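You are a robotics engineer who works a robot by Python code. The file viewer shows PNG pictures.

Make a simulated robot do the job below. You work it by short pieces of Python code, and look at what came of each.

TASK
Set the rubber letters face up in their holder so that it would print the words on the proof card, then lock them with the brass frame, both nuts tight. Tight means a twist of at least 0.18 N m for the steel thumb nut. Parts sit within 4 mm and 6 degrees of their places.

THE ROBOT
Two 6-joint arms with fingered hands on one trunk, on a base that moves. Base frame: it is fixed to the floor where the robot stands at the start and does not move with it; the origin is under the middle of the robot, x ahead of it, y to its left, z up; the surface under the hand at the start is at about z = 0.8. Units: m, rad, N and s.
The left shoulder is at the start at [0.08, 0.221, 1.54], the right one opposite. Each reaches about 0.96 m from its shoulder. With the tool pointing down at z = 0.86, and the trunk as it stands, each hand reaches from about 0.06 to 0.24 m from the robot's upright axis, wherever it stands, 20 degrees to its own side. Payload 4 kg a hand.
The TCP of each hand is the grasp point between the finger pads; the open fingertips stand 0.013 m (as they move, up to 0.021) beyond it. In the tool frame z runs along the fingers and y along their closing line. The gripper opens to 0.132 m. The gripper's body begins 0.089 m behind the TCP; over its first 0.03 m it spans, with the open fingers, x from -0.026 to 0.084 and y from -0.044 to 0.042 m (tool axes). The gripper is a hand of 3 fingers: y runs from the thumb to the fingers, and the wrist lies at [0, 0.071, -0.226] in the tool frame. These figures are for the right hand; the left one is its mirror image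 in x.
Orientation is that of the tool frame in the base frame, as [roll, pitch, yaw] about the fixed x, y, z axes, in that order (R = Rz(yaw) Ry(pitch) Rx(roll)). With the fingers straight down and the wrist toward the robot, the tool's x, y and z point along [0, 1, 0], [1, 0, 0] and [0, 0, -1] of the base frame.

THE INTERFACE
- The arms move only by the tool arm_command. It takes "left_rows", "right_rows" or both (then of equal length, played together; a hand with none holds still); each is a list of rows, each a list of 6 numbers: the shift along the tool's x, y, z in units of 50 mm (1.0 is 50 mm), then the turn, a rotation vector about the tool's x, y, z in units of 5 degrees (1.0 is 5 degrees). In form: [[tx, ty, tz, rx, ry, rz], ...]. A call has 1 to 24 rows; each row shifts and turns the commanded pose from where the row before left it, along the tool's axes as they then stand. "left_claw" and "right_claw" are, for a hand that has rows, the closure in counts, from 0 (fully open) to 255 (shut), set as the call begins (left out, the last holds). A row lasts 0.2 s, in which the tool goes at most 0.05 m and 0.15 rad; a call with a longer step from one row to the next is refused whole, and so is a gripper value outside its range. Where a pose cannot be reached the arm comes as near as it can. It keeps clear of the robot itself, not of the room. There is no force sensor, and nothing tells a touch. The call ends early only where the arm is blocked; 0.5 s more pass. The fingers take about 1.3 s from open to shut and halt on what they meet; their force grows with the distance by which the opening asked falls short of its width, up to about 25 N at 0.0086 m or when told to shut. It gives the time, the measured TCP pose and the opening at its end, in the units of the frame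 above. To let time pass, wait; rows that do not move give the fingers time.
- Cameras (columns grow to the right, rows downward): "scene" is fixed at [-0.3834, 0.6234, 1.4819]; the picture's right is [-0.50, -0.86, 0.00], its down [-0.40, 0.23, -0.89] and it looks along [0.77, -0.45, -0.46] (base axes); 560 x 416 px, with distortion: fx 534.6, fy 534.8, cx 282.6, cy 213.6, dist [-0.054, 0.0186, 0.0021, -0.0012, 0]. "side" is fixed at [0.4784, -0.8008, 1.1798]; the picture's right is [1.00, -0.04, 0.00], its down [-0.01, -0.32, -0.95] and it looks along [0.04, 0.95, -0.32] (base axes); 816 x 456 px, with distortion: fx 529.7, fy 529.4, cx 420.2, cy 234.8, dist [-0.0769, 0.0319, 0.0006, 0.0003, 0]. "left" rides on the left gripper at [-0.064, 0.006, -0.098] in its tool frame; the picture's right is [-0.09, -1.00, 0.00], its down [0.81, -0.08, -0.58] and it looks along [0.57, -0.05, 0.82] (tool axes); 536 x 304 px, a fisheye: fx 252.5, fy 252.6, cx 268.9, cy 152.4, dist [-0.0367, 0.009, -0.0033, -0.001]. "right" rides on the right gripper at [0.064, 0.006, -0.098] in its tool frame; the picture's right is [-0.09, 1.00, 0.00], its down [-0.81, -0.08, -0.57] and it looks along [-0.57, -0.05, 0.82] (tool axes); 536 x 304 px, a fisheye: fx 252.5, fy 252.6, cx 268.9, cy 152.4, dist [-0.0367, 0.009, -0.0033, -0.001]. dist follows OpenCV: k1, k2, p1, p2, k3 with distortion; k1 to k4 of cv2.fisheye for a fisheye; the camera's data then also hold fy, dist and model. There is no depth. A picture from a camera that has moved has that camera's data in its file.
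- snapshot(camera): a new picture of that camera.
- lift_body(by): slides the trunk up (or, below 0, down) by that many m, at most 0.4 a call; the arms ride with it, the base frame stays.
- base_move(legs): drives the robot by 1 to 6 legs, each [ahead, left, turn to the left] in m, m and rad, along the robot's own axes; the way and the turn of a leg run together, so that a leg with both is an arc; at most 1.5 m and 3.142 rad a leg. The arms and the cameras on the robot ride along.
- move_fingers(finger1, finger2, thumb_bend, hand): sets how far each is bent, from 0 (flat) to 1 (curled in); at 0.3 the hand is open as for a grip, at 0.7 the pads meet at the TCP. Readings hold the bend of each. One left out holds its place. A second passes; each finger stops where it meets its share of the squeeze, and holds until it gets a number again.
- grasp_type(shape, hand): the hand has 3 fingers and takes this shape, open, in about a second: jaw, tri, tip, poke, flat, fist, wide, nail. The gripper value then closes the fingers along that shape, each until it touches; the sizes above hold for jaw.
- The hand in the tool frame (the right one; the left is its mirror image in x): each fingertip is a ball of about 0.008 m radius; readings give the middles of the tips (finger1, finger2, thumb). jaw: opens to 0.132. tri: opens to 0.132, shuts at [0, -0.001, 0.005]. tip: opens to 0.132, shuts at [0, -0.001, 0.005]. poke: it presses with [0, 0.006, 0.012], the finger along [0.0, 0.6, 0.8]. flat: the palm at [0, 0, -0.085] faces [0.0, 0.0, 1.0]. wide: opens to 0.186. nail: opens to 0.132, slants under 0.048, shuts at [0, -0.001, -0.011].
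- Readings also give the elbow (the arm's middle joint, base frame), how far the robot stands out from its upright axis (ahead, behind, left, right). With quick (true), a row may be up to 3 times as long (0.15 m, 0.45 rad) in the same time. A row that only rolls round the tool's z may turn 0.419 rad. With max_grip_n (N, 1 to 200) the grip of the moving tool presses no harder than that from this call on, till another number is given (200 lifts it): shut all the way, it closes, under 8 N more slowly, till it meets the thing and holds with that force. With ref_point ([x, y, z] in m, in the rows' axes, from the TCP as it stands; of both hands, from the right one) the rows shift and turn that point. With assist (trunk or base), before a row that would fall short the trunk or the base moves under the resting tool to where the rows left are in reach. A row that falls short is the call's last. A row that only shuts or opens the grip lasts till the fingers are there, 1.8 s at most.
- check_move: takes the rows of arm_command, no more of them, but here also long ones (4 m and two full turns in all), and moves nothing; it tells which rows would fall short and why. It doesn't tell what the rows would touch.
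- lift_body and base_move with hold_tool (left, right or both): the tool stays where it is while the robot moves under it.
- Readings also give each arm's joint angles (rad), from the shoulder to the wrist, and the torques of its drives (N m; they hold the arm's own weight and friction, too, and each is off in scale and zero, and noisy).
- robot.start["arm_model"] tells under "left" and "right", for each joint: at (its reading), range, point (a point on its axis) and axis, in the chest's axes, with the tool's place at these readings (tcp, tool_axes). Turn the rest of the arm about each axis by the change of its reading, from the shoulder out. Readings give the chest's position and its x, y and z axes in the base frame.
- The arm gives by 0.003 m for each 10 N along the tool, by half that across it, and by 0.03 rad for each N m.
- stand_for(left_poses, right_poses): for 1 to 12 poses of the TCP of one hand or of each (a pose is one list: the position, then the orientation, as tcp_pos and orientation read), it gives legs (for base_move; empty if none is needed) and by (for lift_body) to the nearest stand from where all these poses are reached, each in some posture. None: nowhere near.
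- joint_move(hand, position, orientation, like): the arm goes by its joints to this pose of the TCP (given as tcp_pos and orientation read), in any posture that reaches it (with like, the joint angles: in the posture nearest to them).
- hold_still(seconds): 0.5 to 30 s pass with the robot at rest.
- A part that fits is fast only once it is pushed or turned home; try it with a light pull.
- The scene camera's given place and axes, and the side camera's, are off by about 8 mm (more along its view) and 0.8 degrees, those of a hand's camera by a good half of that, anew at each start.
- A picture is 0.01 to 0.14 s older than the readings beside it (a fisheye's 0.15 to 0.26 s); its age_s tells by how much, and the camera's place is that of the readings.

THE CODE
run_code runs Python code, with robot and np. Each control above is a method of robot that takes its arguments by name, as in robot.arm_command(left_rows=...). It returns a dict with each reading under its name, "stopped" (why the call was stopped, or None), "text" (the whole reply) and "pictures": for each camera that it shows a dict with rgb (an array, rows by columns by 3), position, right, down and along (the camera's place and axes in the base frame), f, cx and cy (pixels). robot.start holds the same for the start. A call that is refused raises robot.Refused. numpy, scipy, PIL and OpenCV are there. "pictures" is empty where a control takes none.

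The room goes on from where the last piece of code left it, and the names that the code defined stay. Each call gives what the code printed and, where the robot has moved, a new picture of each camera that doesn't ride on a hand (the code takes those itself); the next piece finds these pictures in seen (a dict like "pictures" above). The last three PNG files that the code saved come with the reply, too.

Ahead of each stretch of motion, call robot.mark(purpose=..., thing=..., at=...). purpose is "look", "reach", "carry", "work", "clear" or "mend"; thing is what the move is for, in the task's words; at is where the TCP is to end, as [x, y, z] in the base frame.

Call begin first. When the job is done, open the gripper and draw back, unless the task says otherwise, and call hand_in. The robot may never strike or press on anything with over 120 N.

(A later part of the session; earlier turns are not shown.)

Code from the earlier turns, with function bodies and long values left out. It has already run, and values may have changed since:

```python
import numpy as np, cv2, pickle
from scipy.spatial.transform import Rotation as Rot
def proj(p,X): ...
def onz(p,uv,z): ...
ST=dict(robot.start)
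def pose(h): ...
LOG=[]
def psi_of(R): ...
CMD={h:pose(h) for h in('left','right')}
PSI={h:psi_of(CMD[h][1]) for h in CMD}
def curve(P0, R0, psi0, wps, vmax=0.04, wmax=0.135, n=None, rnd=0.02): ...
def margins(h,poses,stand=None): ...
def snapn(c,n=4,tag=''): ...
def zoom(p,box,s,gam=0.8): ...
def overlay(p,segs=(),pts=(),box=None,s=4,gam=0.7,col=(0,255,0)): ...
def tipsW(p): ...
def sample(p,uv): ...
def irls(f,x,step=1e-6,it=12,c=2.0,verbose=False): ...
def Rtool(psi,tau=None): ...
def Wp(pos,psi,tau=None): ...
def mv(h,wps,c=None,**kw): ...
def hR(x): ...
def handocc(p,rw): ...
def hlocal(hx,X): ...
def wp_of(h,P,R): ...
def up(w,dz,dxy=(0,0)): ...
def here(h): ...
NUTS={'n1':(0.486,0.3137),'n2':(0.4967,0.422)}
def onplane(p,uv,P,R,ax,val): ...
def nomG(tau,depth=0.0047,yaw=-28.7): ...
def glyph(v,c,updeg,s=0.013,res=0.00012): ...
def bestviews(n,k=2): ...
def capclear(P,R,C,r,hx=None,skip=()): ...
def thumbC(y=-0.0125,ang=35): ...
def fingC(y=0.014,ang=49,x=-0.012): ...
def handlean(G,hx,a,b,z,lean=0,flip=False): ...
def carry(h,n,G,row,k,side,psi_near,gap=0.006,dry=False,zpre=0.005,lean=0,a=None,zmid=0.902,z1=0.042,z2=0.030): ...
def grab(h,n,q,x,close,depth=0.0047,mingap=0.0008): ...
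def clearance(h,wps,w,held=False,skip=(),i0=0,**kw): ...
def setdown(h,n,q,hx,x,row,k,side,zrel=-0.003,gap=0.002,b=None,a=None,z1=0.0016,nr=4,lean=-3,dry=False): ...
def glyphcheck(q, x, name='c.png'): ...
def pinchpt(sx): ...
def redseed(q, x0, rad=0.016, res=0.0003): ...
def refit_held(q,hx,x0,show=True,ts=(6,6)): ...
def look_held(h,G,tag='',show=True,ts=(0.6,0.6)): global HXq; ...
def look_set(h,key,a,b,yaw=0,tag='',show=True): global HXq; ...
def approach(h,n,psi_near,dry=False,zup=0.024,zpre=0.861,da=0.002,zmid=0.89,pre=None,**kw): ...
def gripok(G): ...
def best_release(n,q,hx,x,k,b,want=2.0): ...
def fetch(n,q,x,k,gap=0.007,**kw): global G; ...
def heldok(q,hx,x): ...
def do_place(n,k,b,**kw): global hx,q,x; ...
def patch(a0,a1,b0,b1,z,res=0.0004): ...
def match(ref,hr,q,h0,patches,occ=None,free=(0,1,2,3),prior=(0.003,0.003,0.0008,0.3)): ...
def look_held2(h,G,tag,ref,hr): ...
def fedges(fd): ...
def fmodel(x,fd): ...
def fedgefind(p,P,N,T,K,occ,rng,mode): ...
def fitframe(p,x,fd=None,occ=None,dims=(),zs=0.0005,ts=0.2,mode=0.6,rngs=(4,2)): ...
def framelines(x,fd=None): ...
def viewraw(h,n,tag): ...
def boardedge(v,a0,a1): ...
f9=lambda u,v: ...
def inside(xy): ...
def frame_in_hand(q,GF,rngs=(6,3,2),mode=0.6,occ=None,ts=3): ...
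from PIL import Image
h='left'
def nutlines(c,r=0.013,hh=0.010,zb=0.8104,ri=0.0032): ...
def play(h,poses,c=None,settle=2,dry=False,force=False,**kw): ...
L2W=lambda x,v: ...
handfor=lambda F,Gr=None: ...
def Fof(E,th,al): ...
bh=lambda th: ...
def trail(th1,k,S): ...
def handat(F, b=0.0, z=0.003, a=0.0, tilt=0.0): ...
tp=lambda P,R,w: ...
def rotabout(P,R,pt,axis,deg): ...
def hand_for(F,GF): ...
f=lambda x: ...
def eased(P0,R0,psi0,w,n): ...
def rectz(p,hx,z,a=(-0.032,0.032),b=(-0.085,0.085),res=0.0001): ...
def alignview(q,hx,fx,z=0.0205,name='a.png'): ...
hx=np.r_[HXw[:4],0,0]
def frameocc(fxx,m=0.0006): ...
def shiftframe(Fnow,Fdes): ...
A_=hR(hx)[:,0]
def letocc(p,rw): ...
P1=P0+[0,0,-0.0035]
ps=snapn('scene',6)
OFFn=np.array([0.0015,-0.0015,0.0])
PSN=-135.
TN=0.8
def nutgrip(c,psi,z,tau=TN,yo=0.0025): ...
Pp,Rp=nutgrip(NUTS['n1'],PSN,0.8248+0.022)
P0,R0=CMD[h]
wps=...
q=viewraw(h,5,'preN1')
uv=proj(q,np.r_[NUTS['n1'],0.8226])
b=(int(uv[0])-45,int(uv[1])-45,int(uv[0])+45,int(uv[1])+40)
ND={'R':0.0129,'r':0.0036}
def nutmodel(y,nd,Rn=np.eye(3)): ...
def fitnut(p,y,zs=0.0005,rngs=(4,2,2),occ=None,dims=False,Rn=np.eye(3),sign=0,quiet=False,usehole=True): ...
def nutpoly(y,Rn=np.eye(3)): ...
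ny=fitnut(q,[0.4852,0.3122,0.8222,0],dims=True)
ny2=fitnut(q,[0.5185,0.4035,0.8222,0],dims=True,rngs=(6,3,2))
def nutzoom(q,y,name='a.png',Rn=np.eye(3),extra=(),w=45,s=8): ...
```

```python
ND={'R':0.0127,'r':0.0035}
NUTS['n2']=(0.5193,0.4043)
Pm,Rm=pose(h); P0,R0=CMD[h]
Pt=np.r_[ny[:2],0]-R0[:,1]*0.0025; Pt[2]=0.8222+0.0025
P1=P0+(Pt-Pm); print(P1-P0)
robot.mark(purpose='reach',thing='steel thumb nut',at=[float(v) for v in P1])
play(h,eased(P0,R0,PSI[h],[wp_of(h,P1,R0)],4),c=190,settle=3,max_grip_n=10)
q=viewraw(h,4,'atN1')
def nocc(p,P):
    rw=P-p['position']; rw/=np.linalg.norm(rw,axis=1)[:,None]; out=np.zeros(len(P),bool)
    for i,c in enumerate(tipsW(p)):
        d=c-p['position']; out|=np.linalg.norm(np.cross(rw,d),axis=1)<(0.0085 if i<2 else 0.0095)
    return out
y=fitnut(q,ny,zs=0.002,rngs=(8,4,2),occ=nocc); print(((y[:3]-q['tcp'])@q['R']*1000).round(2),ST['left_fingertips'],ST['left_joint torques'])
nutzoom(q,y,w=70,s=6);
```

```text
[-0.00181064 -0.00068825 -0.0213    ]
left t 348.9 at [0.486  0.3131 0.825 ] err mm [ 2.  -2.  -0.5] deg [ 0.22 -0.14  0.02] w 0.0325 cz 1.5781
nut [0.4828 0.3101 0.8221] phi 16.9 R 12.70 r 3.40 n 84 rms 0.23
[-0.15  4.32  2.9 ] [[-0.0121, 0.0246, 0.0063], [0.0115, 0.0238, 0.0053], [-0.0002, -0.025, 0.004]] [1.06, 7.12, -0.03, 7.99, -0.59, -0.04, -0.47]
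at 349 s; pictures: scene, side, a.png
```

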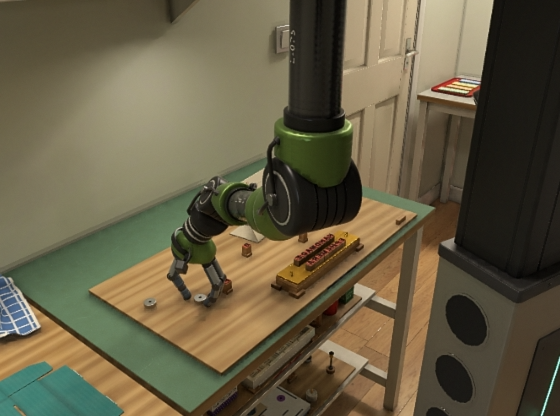

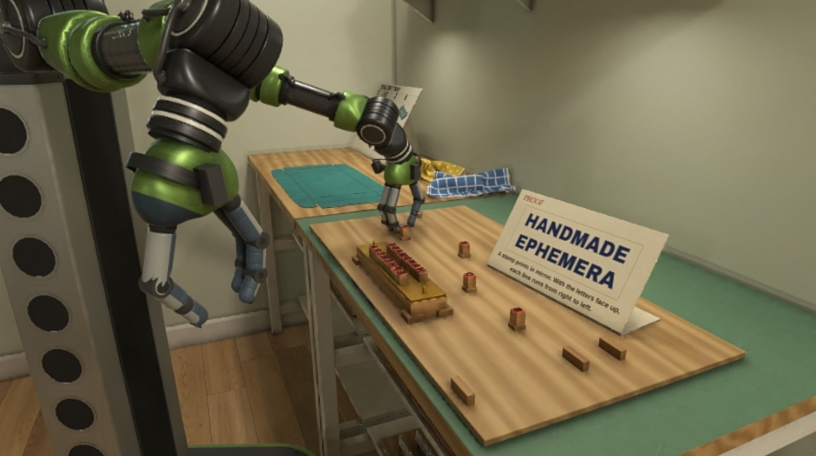

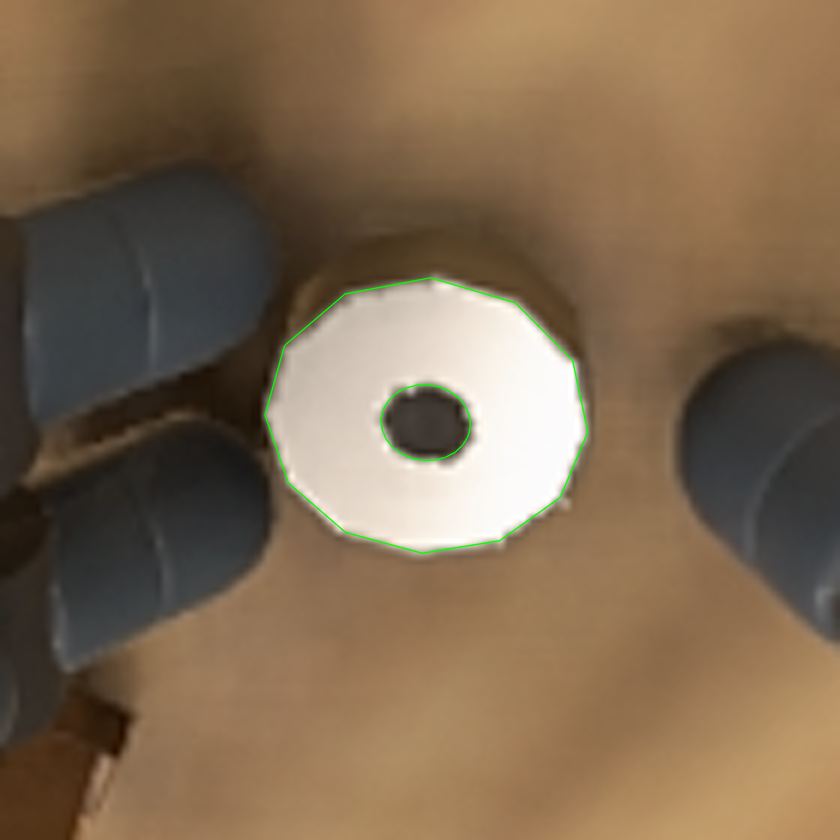

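```python
P0,R0=CMD[h]; P1=P0+R0[:,1]*0.0015
robot.mark(purpose='reach',thing='steel thumb nut',at=[float(v) for v in P1])
play(h,[(P1,R0)],c=255,settle=4,max_grip_n=10)
q=viewraw(h,4,'gripN1')
y=fitnut(q,y,zs=0.002,rngs=(8,4,2),occ=nocc); GN=(y[:3]-q['tcp'])@q['R']; print((GN*1000).round(2),ST['left_fingertips'],ST['left_joint torques'])
nutzoom(q,y,w=70,s=6);
```

```text
left t 350.6 at [0.4858 0.3128 0.8248] err mm [ 2.9 -1.2 -0.7] deg [ 0.26 -0.18 -0.03] w 0.0168 cz 1.578
nut [0.4859 0.3115 0.8218] phi 7.2 R 12.70 r 3.45 n 58 rms 0.16
[1.02 0.84 2.97] [[-0.0113, 0.0138, 0.0055], [0.0119, 0.0156, 0.0057], [-0.0001, -0.0192, 0.0051]] [0.77, 6.05, -0.23, 6.25, -0.26, -0.18, -0.41]
at 351 s; pictures: scene, side, a.png
```

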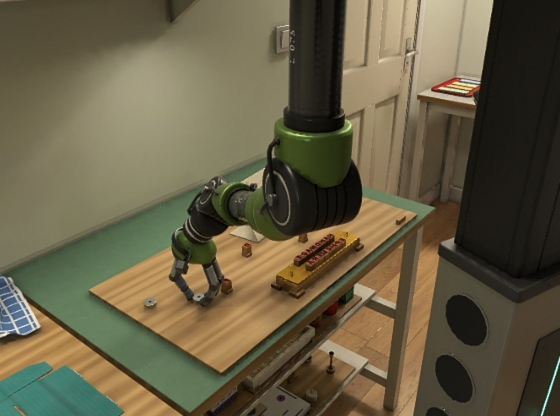

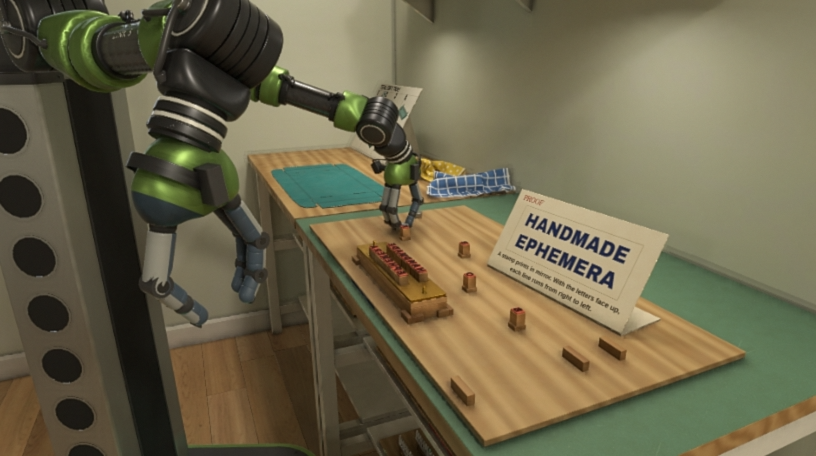

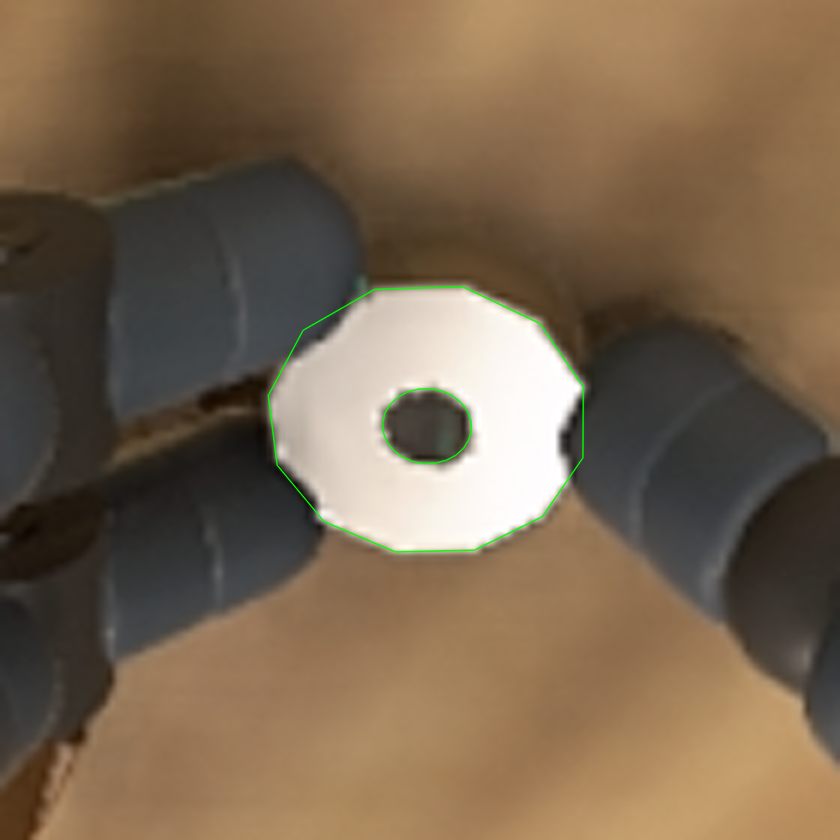

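```python
STUD={'L':L2W(hx,[0,0.1104,0.016]),'R':L2W(hx,[0,-0.1104,0.016])}; print(STUD)
OFFn=np.array([0.002,-0.0017,-0.0005])
P0,R0=CMD[h]
def nuthand(c,R,GN): return np.array(c)-R@GN-OFFn
Ph=nuthand(STUD['L']+[0,0,0.030]+R0[:,0]*0.010,R0,GN)
w0=here(h); wps=[up(w0,0.022),(np.r_[P0[:2]*0.85+Ph[:2]*0.15,0.876],w0[1],w0[2]),(np.r_[P0[:2]*0.3+Ph[:2]*0.7,0.890],w0[1],w0[2]),(Ph,w0[1],w0[2])]
print(clearance(h,wps,0.017,skip=('n1',),i0=1)); print(mv(h,wps,dry=True,vmax=0.035))
robot.mark(purpose='carry',thing='steel thumb nut',at=[float(v) for v in Ph])
mv(h,wps,settle=3,vmax=0.035)
q=viewraw(h,6,'overSL')
y=fitnut(q,np.r_[q['tcp']+q['R']@GN,y[3]],zs=0.002,rngs=(8,4,2),occ=nocc); GN=(y[:3]-q['tcp'])@q['R']; print((GN*1000).round(2),ST['left_fingertips'],ST['left_joint torques'])
def studlines(c,r=0.0025,hh=0.0128):
    t=np.linspace(0,2*np.pi,25); circ=lambda r,dz:np.c_[c[0]+r*np.cos(t),c[1]+r*np.sin(t),np.full_like(t,c[2]+dz)]
    return [circ(r,0),circ(r,-hh)]
Image.fromarray(overlay(q,framelines(np.r_[hx[:2],hx[2]+0.0032,hx[3:]])+nutpoly(y),s=3)).save('b.png')
uv=proj(q,STUD['L']); b=(int(uv[0])-40,int(uv[1])-30,int(uv[0])+40,int(uv[1])+65); print(b)
Image.fromarray(zoom(q,b,11,0.8)).save('a.png')
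```

```text
{'L': array([0.43132792, 0.12025337, 0.8542    ]), 'R': array([ 0.51207208, -0.08525337,  0.8542    ])}
[((1, 7), 18.4, 59), ('F', 20.3, 1), ('stud', 21.6, 56), ((0, 7), 22.8, 59)]
left rows 8 least margin 0.613 joint 5 row 7 jump 0.11 end [-0.69 -0.11  0.    1.53 -0.69 -1.39 -1.55] min q4 1.41
every row is in reach
left t 352.9 at [0.4383 0.1146 0.8863] err mm [ 2.  -1.6 -1.4] deg [ 0.26 -0.02 -0.03] w 0.0189 cz 1.578
nut [0.4381 0.1138 0.8846] phi 8.8 R 12.70 r 3.32 n 58 rms 0.22
[0.42 0.75 1.74] [[-0.0113, 0.0138, 0.0055], [0.0119, 0.0156, 0.0057], [0.0005, -0.019, 0.0033]] [1.38, 8.2, 0.36, 8.26, -0.69, -0.04, -0.54]
(222, 68, 302, 163)
at 353 s; pictures: scene, side, b.png, a.png
```

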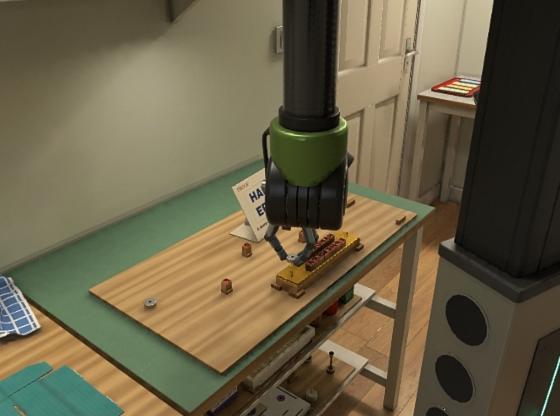

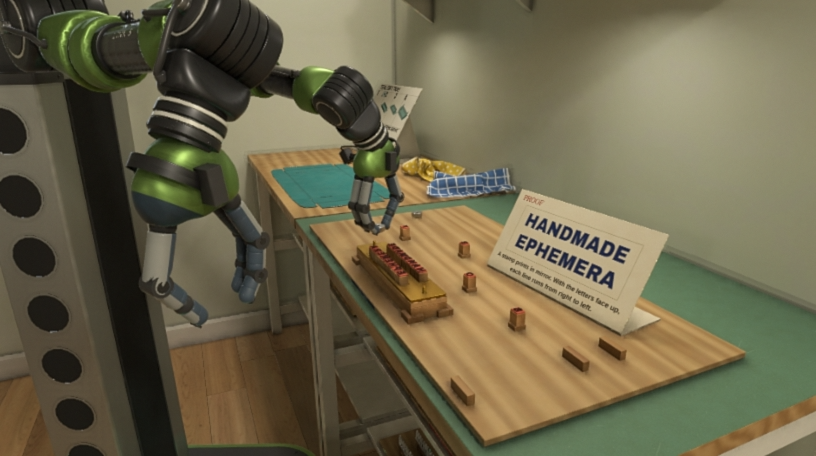

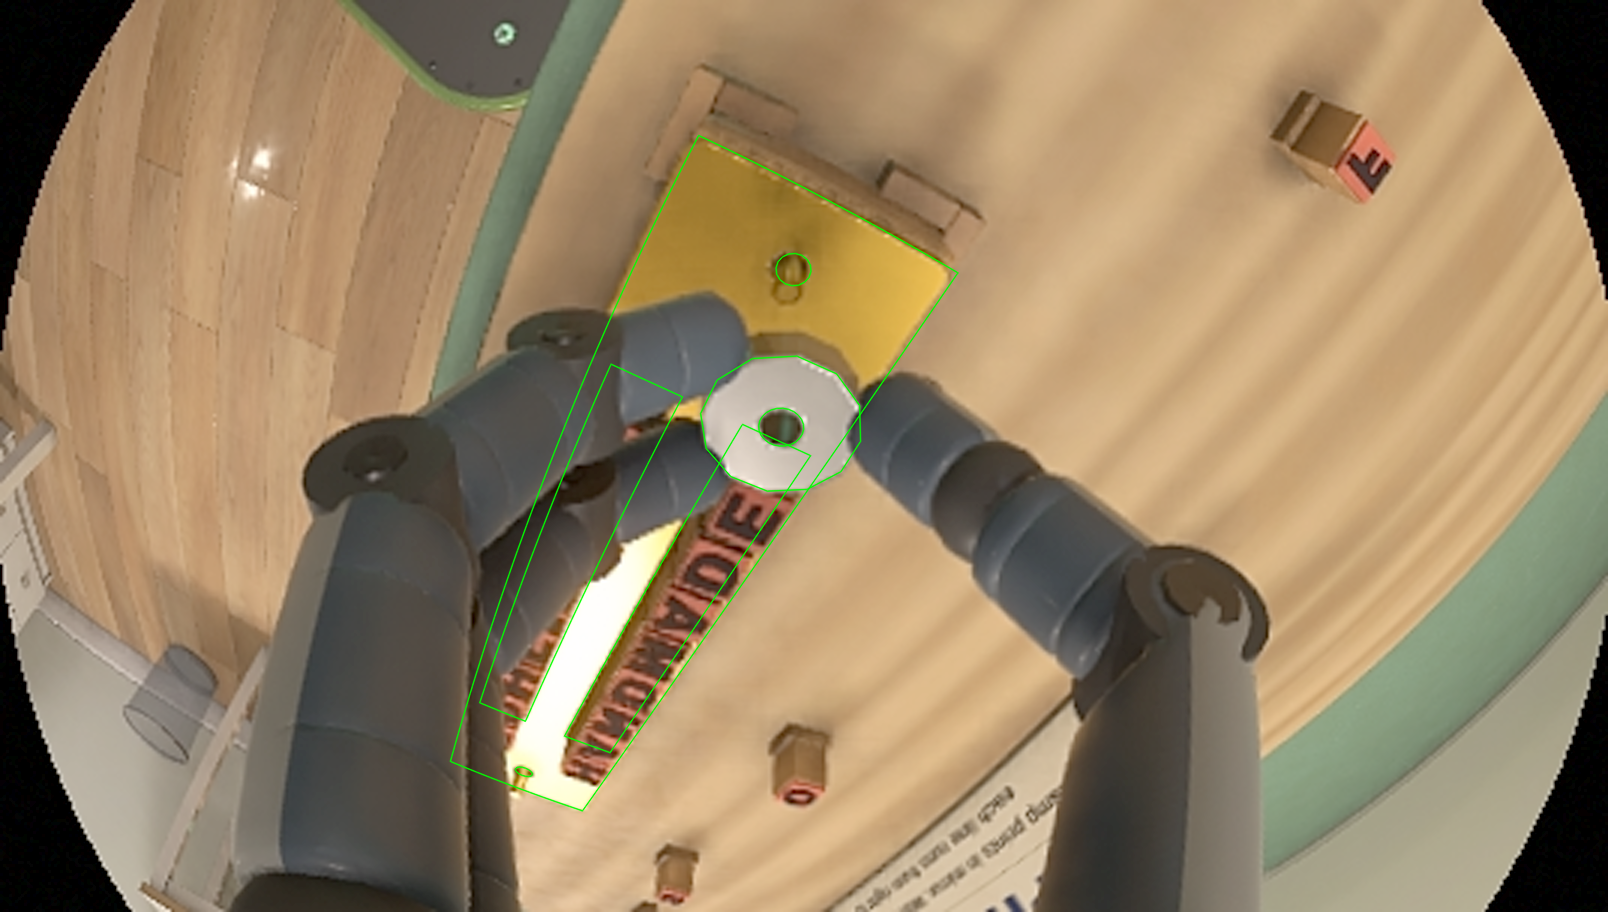

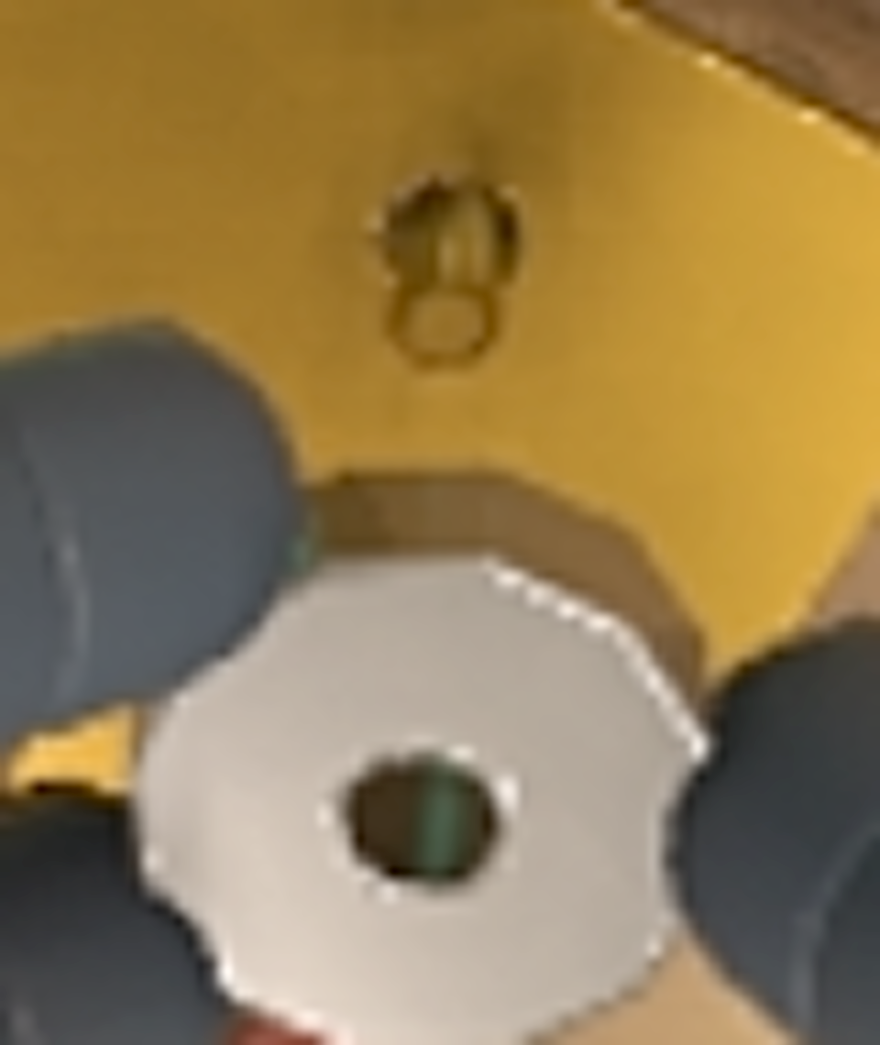

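```python
def seatocc(Fs,ny_=None):
    def occ(p,rw):
        out=handocc(p,rw); R=hR(Fs); o=R.T@(p['position']-Fs[:3]); d=rw@R
        for zz in np.linspace(0.001,0.019,10):
            t=(zz-o[2])/d[:,2]; X=o+d*t[:,None]; aa=np.abs(X[:,0]); out|=(aa>0.0075)&(aa<0.0248)&(np.abs(X[:,1])<0.0735)
        if ny_ is not None:
            for dz in(0,-0.004,-0.009): out|=np.linalg.norm(np.cross(rw,ny_[:3]+[0,0,dz]-p['position']),axis=1)<0.0145
        return out
    return occ
Fs=np.r_[hx[:2],hx[2]+0.0032,hx[3],0,0]
Fq,_=fitframe(q,Fs,occ=seatocc(Fs,y),zs=0.002,ts=0.2,rngs=(5,3,2))
top=np.array([b[0]+(443+.5)/11-.5,b[1]+(325+.5)/11-.5]); base=np.array([b[0]+(450+.5)/11-.5,b[1]+(237+.5)/11-.5])
for zf in(Fq[2],Fq[2]-0.001):
    print('hole',hlocal(Fq,onz(q,base,zf)).round(4),[hlocal(Fq,onz(q,top,zf+hh)).round(4) for hh in(0.011,0.0128,0.0145)])
Image.fromarray(overlay(q,framelines(Fq),box=(200,10,340,170),s=6)).save('b.png')
def nuttilt(p,y):
    out=[]
    for ax in(0,1):
        sc=[]
        for d in(-6,-3,0,3,6):
            Rn=Rot.from_rotvec(np.radians(d)*p['R'][:,ax]).as_matrix(); v=fitnut(p,y,zs=0.002,rngs=(2,2),occ=nocc,Rn=Rn,quiet=True)
            P,N,K=nutmodel(v,ND,Rn); U=proj(p,P); n=proj(p,P+N*1e-4)-U; n/=np.linalg.norm(n,axis=1)[:,None]
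            g=(sample(p,U-0.5*n)-sample(p,U+0.5*n))[:,2]; sc.append(round(float(g[~nocc(p,P)].mean()),2))
        out.append(sc)
    return out
idx={LOG[k].get('tag'):k for k in range(len(LOG))}
print(nuttilt(q,y)); qg=LOG[idx['gripN1']]['view']; print(nuttilt(qg,np.array([0.4859,0.3115,0.8218,7.2])))
Image.fromarray(np.hstack([zoom(p_,(225,100,297,175),9,0.8) for p_ in(qg,q)])).save('a.png')
```

```text
frame [ 0.4716  0.0171  0.8413 21.8179 -0.0155 -0.006 ] {} {np.str_('in'): 26, np.str_('wo'): 0, np.str_('out'): 16, np.str_('end'): 0, np.str_('oend'): 15} rms 0.09
hole [0.    0.111 0.   ] [array([0.0003, 0.1104, 0.011 ]), array([0.    , 0.111 , 0.0128]), array([-0.0002,  0.1117,  0.0145])]
hole [ 0.0002  0.1107 -0.001 ] [array([0.0005, 0.11  , 0.01  ]), array([0.0002, 0.1107, 0.0118]), array([-0.0001,  0.1113,  0.0135])]
[[53.39, 55.07, 54.85, 51.44, 46.99], [47.52, 52.13, 54.85, 55.79, 55.08]]
[[76.49, 82.91, 85.74, 82.76, 72.34], [70.1, 76.25, 85.74, 82.07, 78.38]]
at 353 s; pictures: b.png, a.png
```

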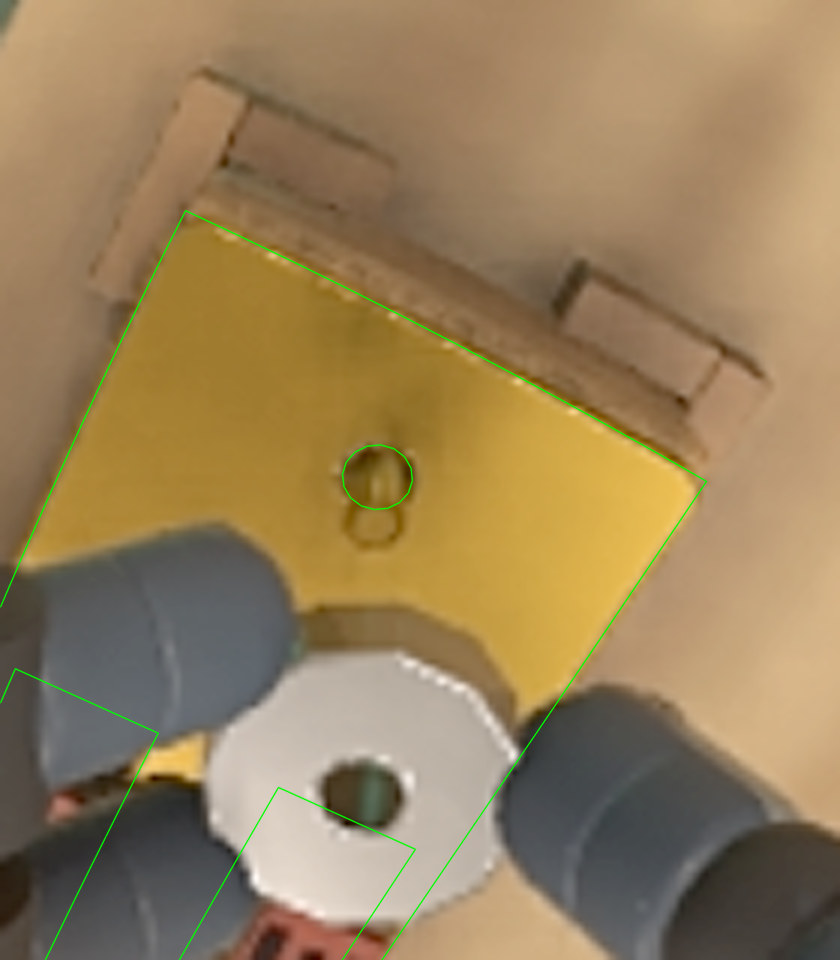

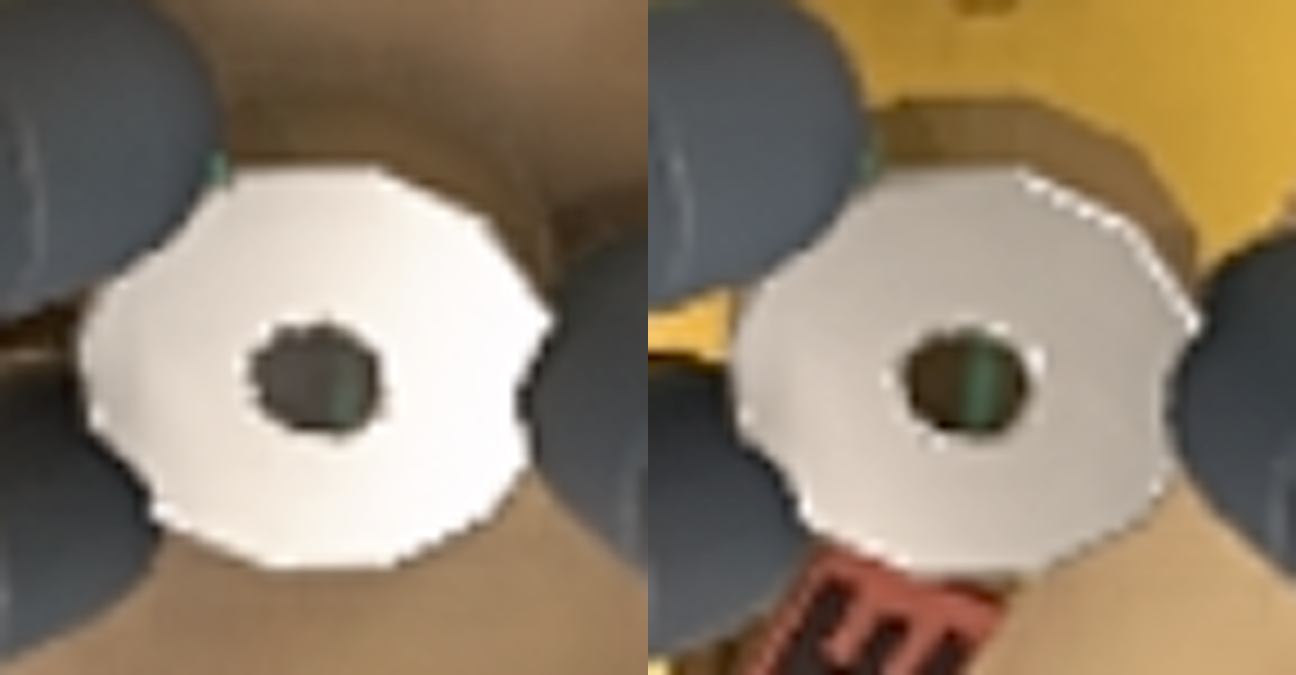

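```python
GN=np.array([0.0005,0.00075,0.00185]); NH=0.0124
st=L2W(Fq,[0,0.111,0.0128]); nt=q['tcp']+q['R']@GN
d=st+[0,0,NH+0.002]-nt; print(d)
P0,R0=CMD[h]; P1=P0+d
robot.mark(purpose='carry',thing='steel thumb nut',at=[float(v) for v in P1])
poses=curve(P0,R0,PSI[h],[wp_of(h,P0+d*[0.9,0.9,0.55],R0),wp_of(h,P1,R0)],n=4)
play(h,poses,settle=3)
q=viewraw(h,6,'atSL')
y=fitnut(q,np.r_[q['tcp']+q['R']@GN,y[3]],zs=0.0005,rngs=(4,2),occ=nocc); print(((y[:3]-q['tcp'])@q['R']*1000).round(2),ST['left_joint torques'])
Fq,_=fitframe(q,Fq,occ=seatocc(Fq,y),zs=0.002,ts=0.2,rngs=(5,3,2))
print('nut in frame',(hlocal(Fq,y[:3])-[0,0.111,0]).round(4)*1000)
Image.fromarray(overlay(q,framelines(Fq)+nutpoly(y),box=(170,20,370,200),s=6)).save('a.png')
ps=snapn('scene',6); Image.fromarray(zoom(ps,(260,230,330,300),12,0.8)).save('b.png')
ps=snapn('side',6); Image.fromarray(zoom(ps,(340,210,410,280),12,0.8)).save('c.png')
```

```text
[-0.00773441  0.00647162 -0.01600208]
left t 354.4 at [0.4312 0.1203 0.8706] err mm [ 2.6 -2.4 -1.1] deg [0.14 0.03 0.02] w 0.0185 cz 1.578
nut [0.431  0.1193 0.8687] phi 9.1 R 12.70 r 3.31 n 58 rms 0.19
[0.56 0.81 1.95] [1.85, 8.62, 0.24, 7.65, -0.61, -0.09, -0.5]
frame [ 0.4729  0.0164  0.8412 21.7848 -0.0761 -0.014 ] {} {np.str_('in'): 0, np.str_('wo'): 0, np.str_('out'): 12, np.str_('end'): 0, np.str_('oend'): 14} rms 0.10
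nut in frame [-0.7  0.1 27.6]
at 354 s; pictures: scene, side, a.png, b.png, c.png
```

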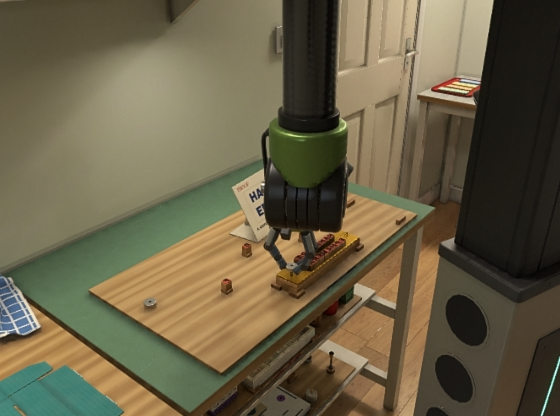

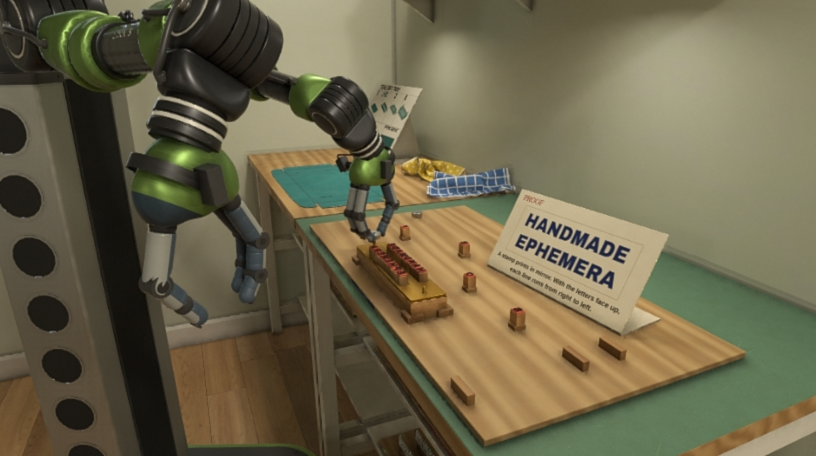

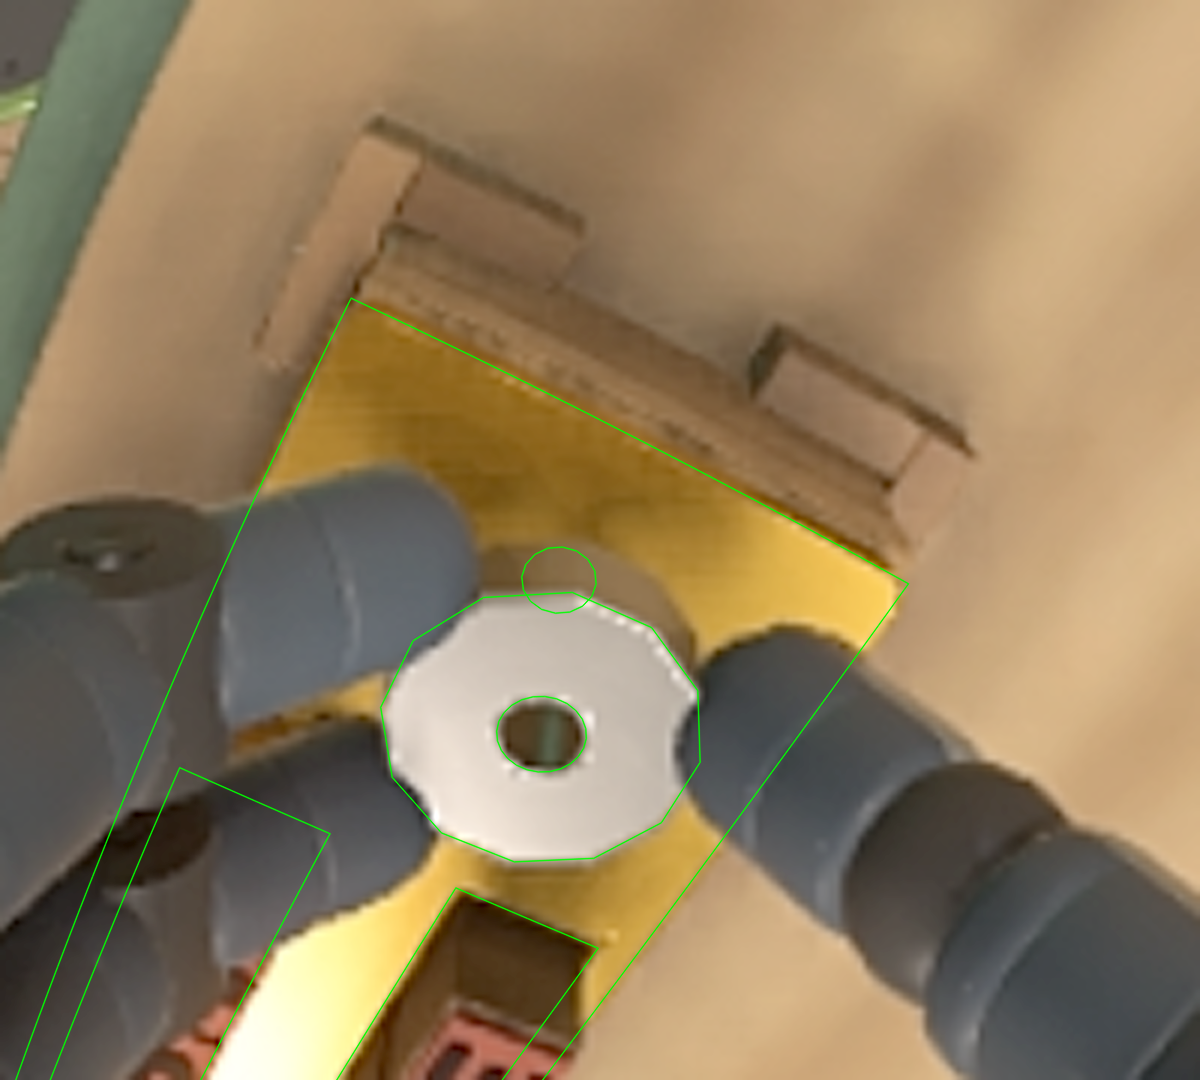

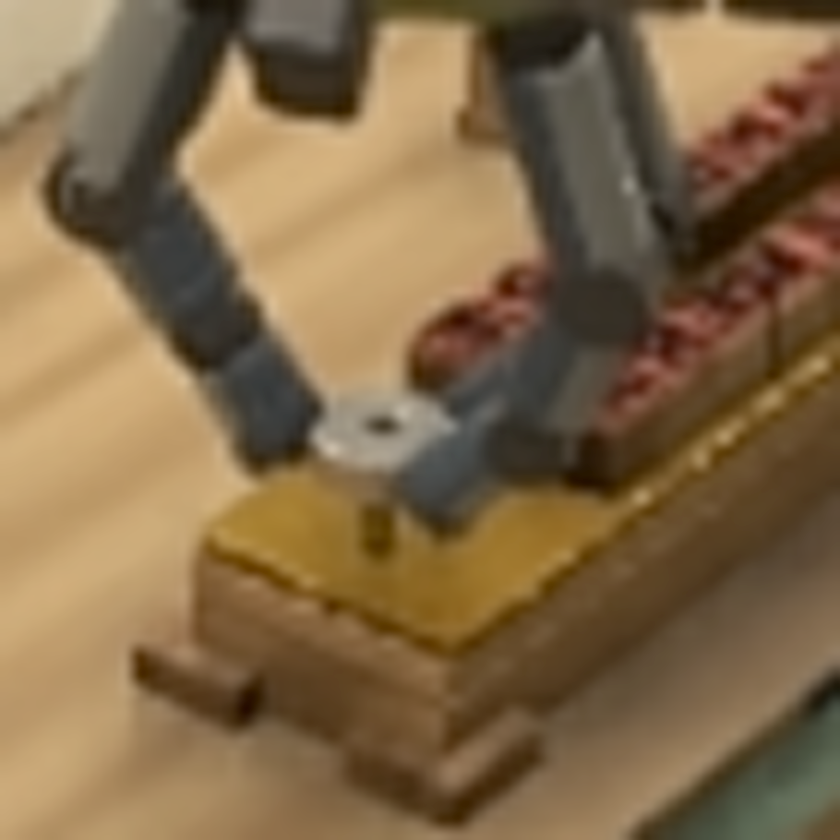

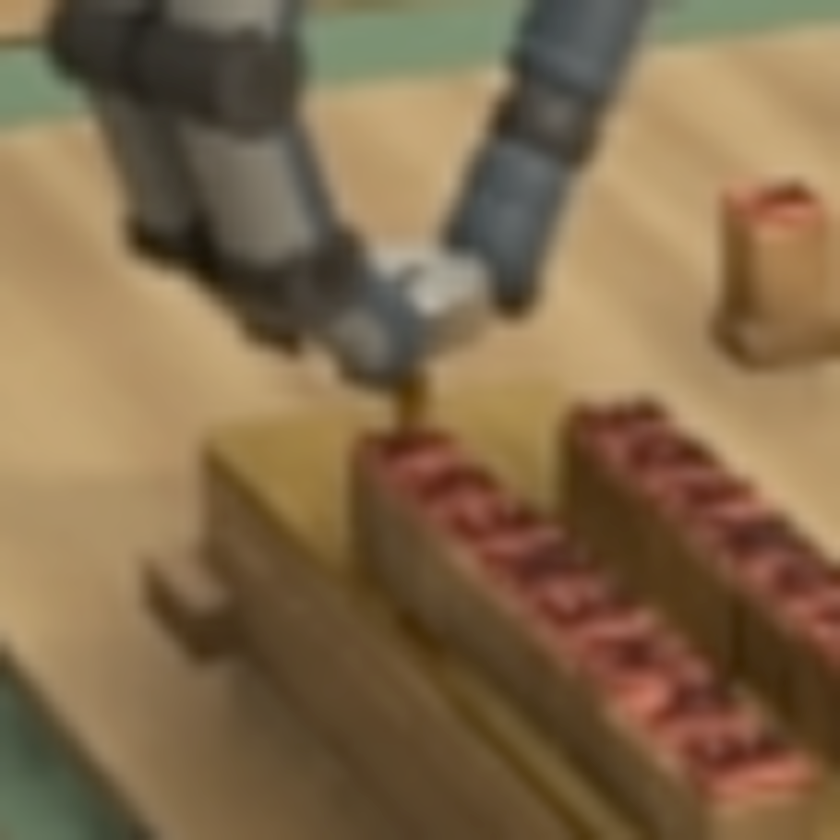

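```python
def nutstate(tag,b0=0.111,show=True,phi=None):
    global y,Fq,q
    q=viewraw(h,6,tag)
    y=fitnut(q,np.r_[q['tcp']+q['R']@GN,y[3] if phi is None else phi],zs=0.001,rngs=(5,3,2),occ=nocc); g=(y[:3]-q['tcp'])@q['R']
    Fq,_=fitframe(q,Fq,occ=seatocc(Fq,y),zs=0.002,ts=0.2,rngs=(5,3,2))
    print('in hand',(g*1000).round(2),'phi-psi %.1f'%((y[3]-psi_of(q['R']))%30),'nut in frame',((hlocal(Fq,y[:3])-[0,b0,0])*1000).round(1),'tq',ST['left_joint torques'],ST['left_fingertips'])
    if show: Image.fromarray(overlay(q,framelines(Fq)[:1]+nutpoly(y),box=(150,20,390,230),s=5)).save('a.png')
    return g
P0,R0=CMD[h]; P1=P0+A_*0.0005+[0,0,-0.005]
robot.mark(purpose='carry',thing='steel thumb nut',at=[float(v) for v in P1])
play(h,[(P0+A_*0.0005+[0,0,-0.0015],R0),(P1+[0,0,0.0017],R0),(P1,R0)],settle=3)
nutstate('onSL1');
```

```text
left t 355.7 at [0.4305 0.1202 0.8666] err mm [ 1.5 -2.7 -0.1] deg [0.14 0.03 0.02] w 0.0185 cz 1.578
nut [0.4304 0.1192 0.8645] phi 7.4 R 12.70 r 3.32 n 57 rms 0.16
frame [ 0.4721  0.016   0.8417 21.8554 -0.1274 -0.0075] {} {np.str_('in'): 35, np.str_('wo'): 0, np.str_('out'): 11, np.str_('end'): 6, np.str_('oend'): 14} rms 0.11
in hand [0.64 0.78 2.15] phi-psi 22.4 nut in frame [-0.3  0.2 23. ] tq [1.32, 7.45, -0.19, 7.96, -0.79, -0.13, -0.47] [[-0.0113, 0.0138, 0.0055], [0.0119, 0.0156, 0.0057], [0.0005, -0.019, 0.0033]]
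at 356 s; pictures: scene, side, a.png
```

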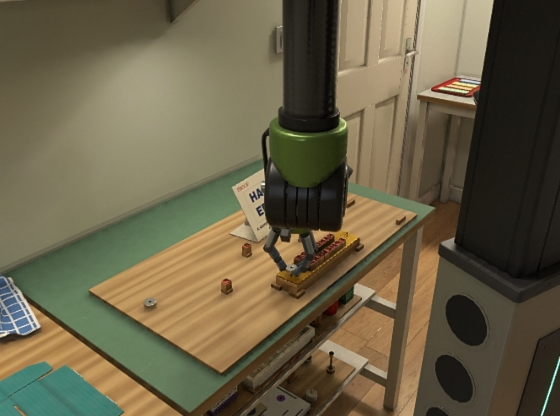

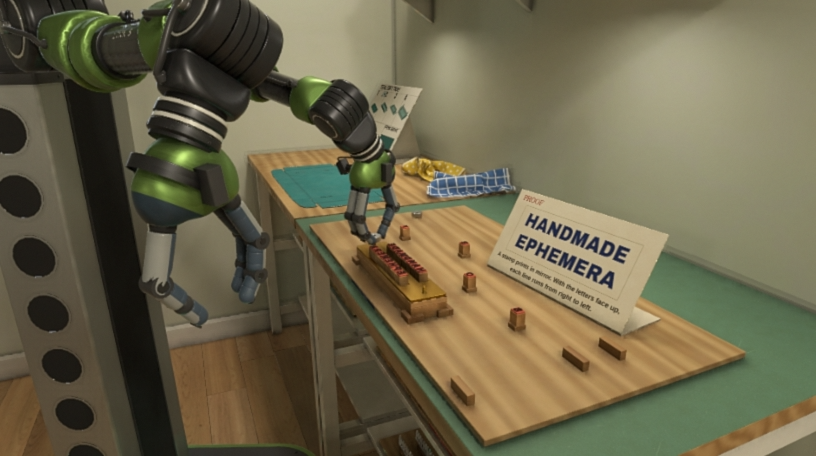

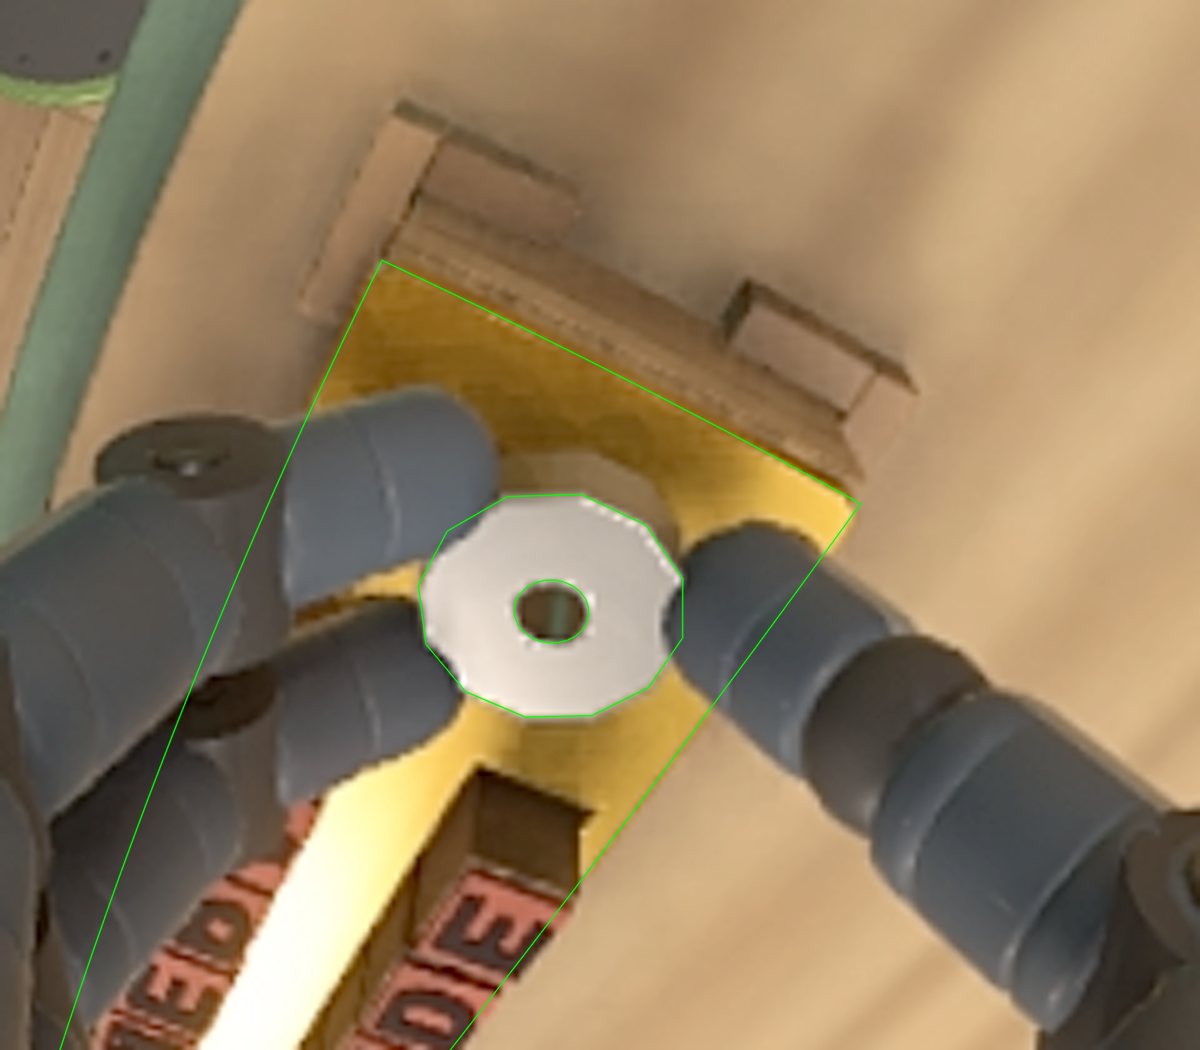

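```python
def fingerspheres(T):
    S=[]
    for x_,y_,z_ in T[:2]:
        k=np.interp(y_,[0.012,0.04,0.074],[0.80,0.58,0.0]); kz=np.sqrt(1-k*k)
        for s_,r_ in((0,0.0083),(0.005,0.0083),(0.010,0.0083),(0.016,0.009),(0.022,0.0098)): S.append(((x_,y_+s_*k,z_-s_*kz),r_))
        e=np.array([x_,y_+0.022*k,z_-0.022*kz]); kn=np.array([x_,np.interp(y_,[0.012,0.074],[0.047,0.06]),-0.04])
        for u in(0.33,0.66,1): S.append((tuple(e+(kn-e)*u),0.0098+0.003*u))
    y_=T[2][1]; e=np.array([0,y_,0.004]); kn=np.array([0,y_*0.6-0.038,-0.032])
    for u in np.linspace(0,1,8): S.append((tuple(e+(kn-e)*u),0.0093+0.004*u*u))
    return np.array([c for c,r in S]),np.array([r for c,r in S])
def letterclear(side,psi,ntop,T,tau=TN,GN_=None):
    C,r=fingerspheres(T); R=Rtool(psi,tau); c=L2W(Fs,[0,0.111*side,ntop]); X=c-R@(GN if GN_ is None else GN_)+C@R.T
    Xl=(X-Fs[:3])@hR(Fs); d=9
    for s_ in(1,-1): d=min(d,(np.linalg.norm(np.maximum(np.abs(Xl-[s_*0.0162,0,0.009])-[0.0076,0.0722,0.0093],0),axis=1)-r).min())
    return d
Tg=np.array([[-0.012,0.0145,0.0055],[0.012,0.0145,0.0055],[0,-0.019,0.004]]); To=np.array([[-0.012,0.0215,0.0055],[0.012,0.0215,0.0055],[0,-0.025,0.004]])
PS=np.arange(-200,161,20)
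print('psi   ',' '.join('%5d'%p for p in PS))
for nt_ in(0.023,0.020,0.018,0.016,0.014,0.0124):
    print('%.1f g'%(nt_*1000),' '.join('%5.1f'%(letterclear(1,p,nt_,Tg)*1000) for p in PS))
print('12.4 o',' '.join('%5.1f'%(letterclear(1,p,0.0124,To)*1000) for p in PS))
print('margin',' '.join('%5.2f'%margins(h,[(L2W(Fs,[0,0.111,0.018]),Rtool(p,TN))])[0][0] for p in PS))
print('marg R',' '.join('%5.2f'%margins(h,[(L2W(Fs,[0,-0.111,0.018]),Rtool(p,TN))])[0][0] for p in PS))
print('R hand',' '.join('%5.2f'%margins('right',[(L2W(Fs,[0,-0.111,0.018]),Rtool(p,TN))])[0][0] for p in PS))
C,r=fingerspheres(np.array(ST['left_fingertips'])); 
segs=[]
for c_,r_ in zip(C,r):
    c_=q['tcp']+q['R']@c_; d=c_-q['position']; d/=np.linalg.norm(d); u=np.cross(d,[1,0,0]); u/=np.linalg.norm(u); v=np.cross(d,u); t=np.linspace(0,2*np.pi,30); segs.append(c_+r_*(np.outer(np.cos(t),u)+np.outer(np.sin(t),v)))
Image.fromarray(overlay(q,segs,box=(80,60,460,280),s=4)).save('a.png')
```

```text
psi     -200  -180  -160  -140  -120  -100   -80   -60   -40   -20     0    20    40    60    80   100   120   140   160
23.0 g  14.2  21.9  19.4  13.7   8.7   7.0   7.0   6.8   7.2   7.7  12.0  17.7  22.1  14.5   9.2   7.1   7.2   9.1  14.2
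20.0 g  12.6  20.8  19.4  12.1   6.4   4.3   4.4   4.1   4.6   5.4  10.3  17.6  21.3  13.0   7.4   5.1   5.1   7.2  12.6
18.0 g  11.4  20.3  19.4  11.1   5.0   2.6   2.7   2.4   2.9   3.9   9.1  17.5  20.7  11.8   6.3   3.9   3.9   6.0  11.4
16.0 g  10.3  19.9  19.4  10.2   3.6   1.0   1.2   0.7   1.4   2.4   8.1  17.1  20.3  10.8   4.8   2.5   2.6   4.5  10.3
14.0 g   9.3  19.3  19.2   9.4   2.5  -0.5  -0.3  -0.7   0.0   1.2   7.3  16.8  20.0   9.8   3.4   0.9   1.0   3.2   9.3
12.4 g   8.7  18.9  19.1   9.0   1.8  -1.4  -1.2  -1.8  -0.9   0.4   6.8  16.7  19.6   9.2   2.5  -0.3  -0.2   2.2   8.7
12.4 o   6.4  18.4  19.5   9.0  -0.5  -3.5  -2.5  -3.5  -3.3  -1.8   6.3  17.4  19.2   7.2  -0.8  -3.4  -3.2  -1.1   6.4
margin  0.13  0.72  0.97  0.74  0.52  0.33  0.19  0.08  0.02  0.02  0.06  0.16  0.30  0.47  0.68  0.92  0.83  0.28  0.13
marg R  0.63  0.79  0.65  0.37 -9.00 -9.00 -9.00 -9.00 -9.00 -9.00 -9.00 -9.00 -9.00  0.50  0.71  0.83  0.41 -0.01  0.63
R hand  0.79  0.25  0.13  0.70  0.98  0.75  0.54  0.36  0.22  0.13  0.08  0.07  0.11  0.20  0.33  0.51  0.71  0.94  0.79
at 356 s; pictures: a.png
```

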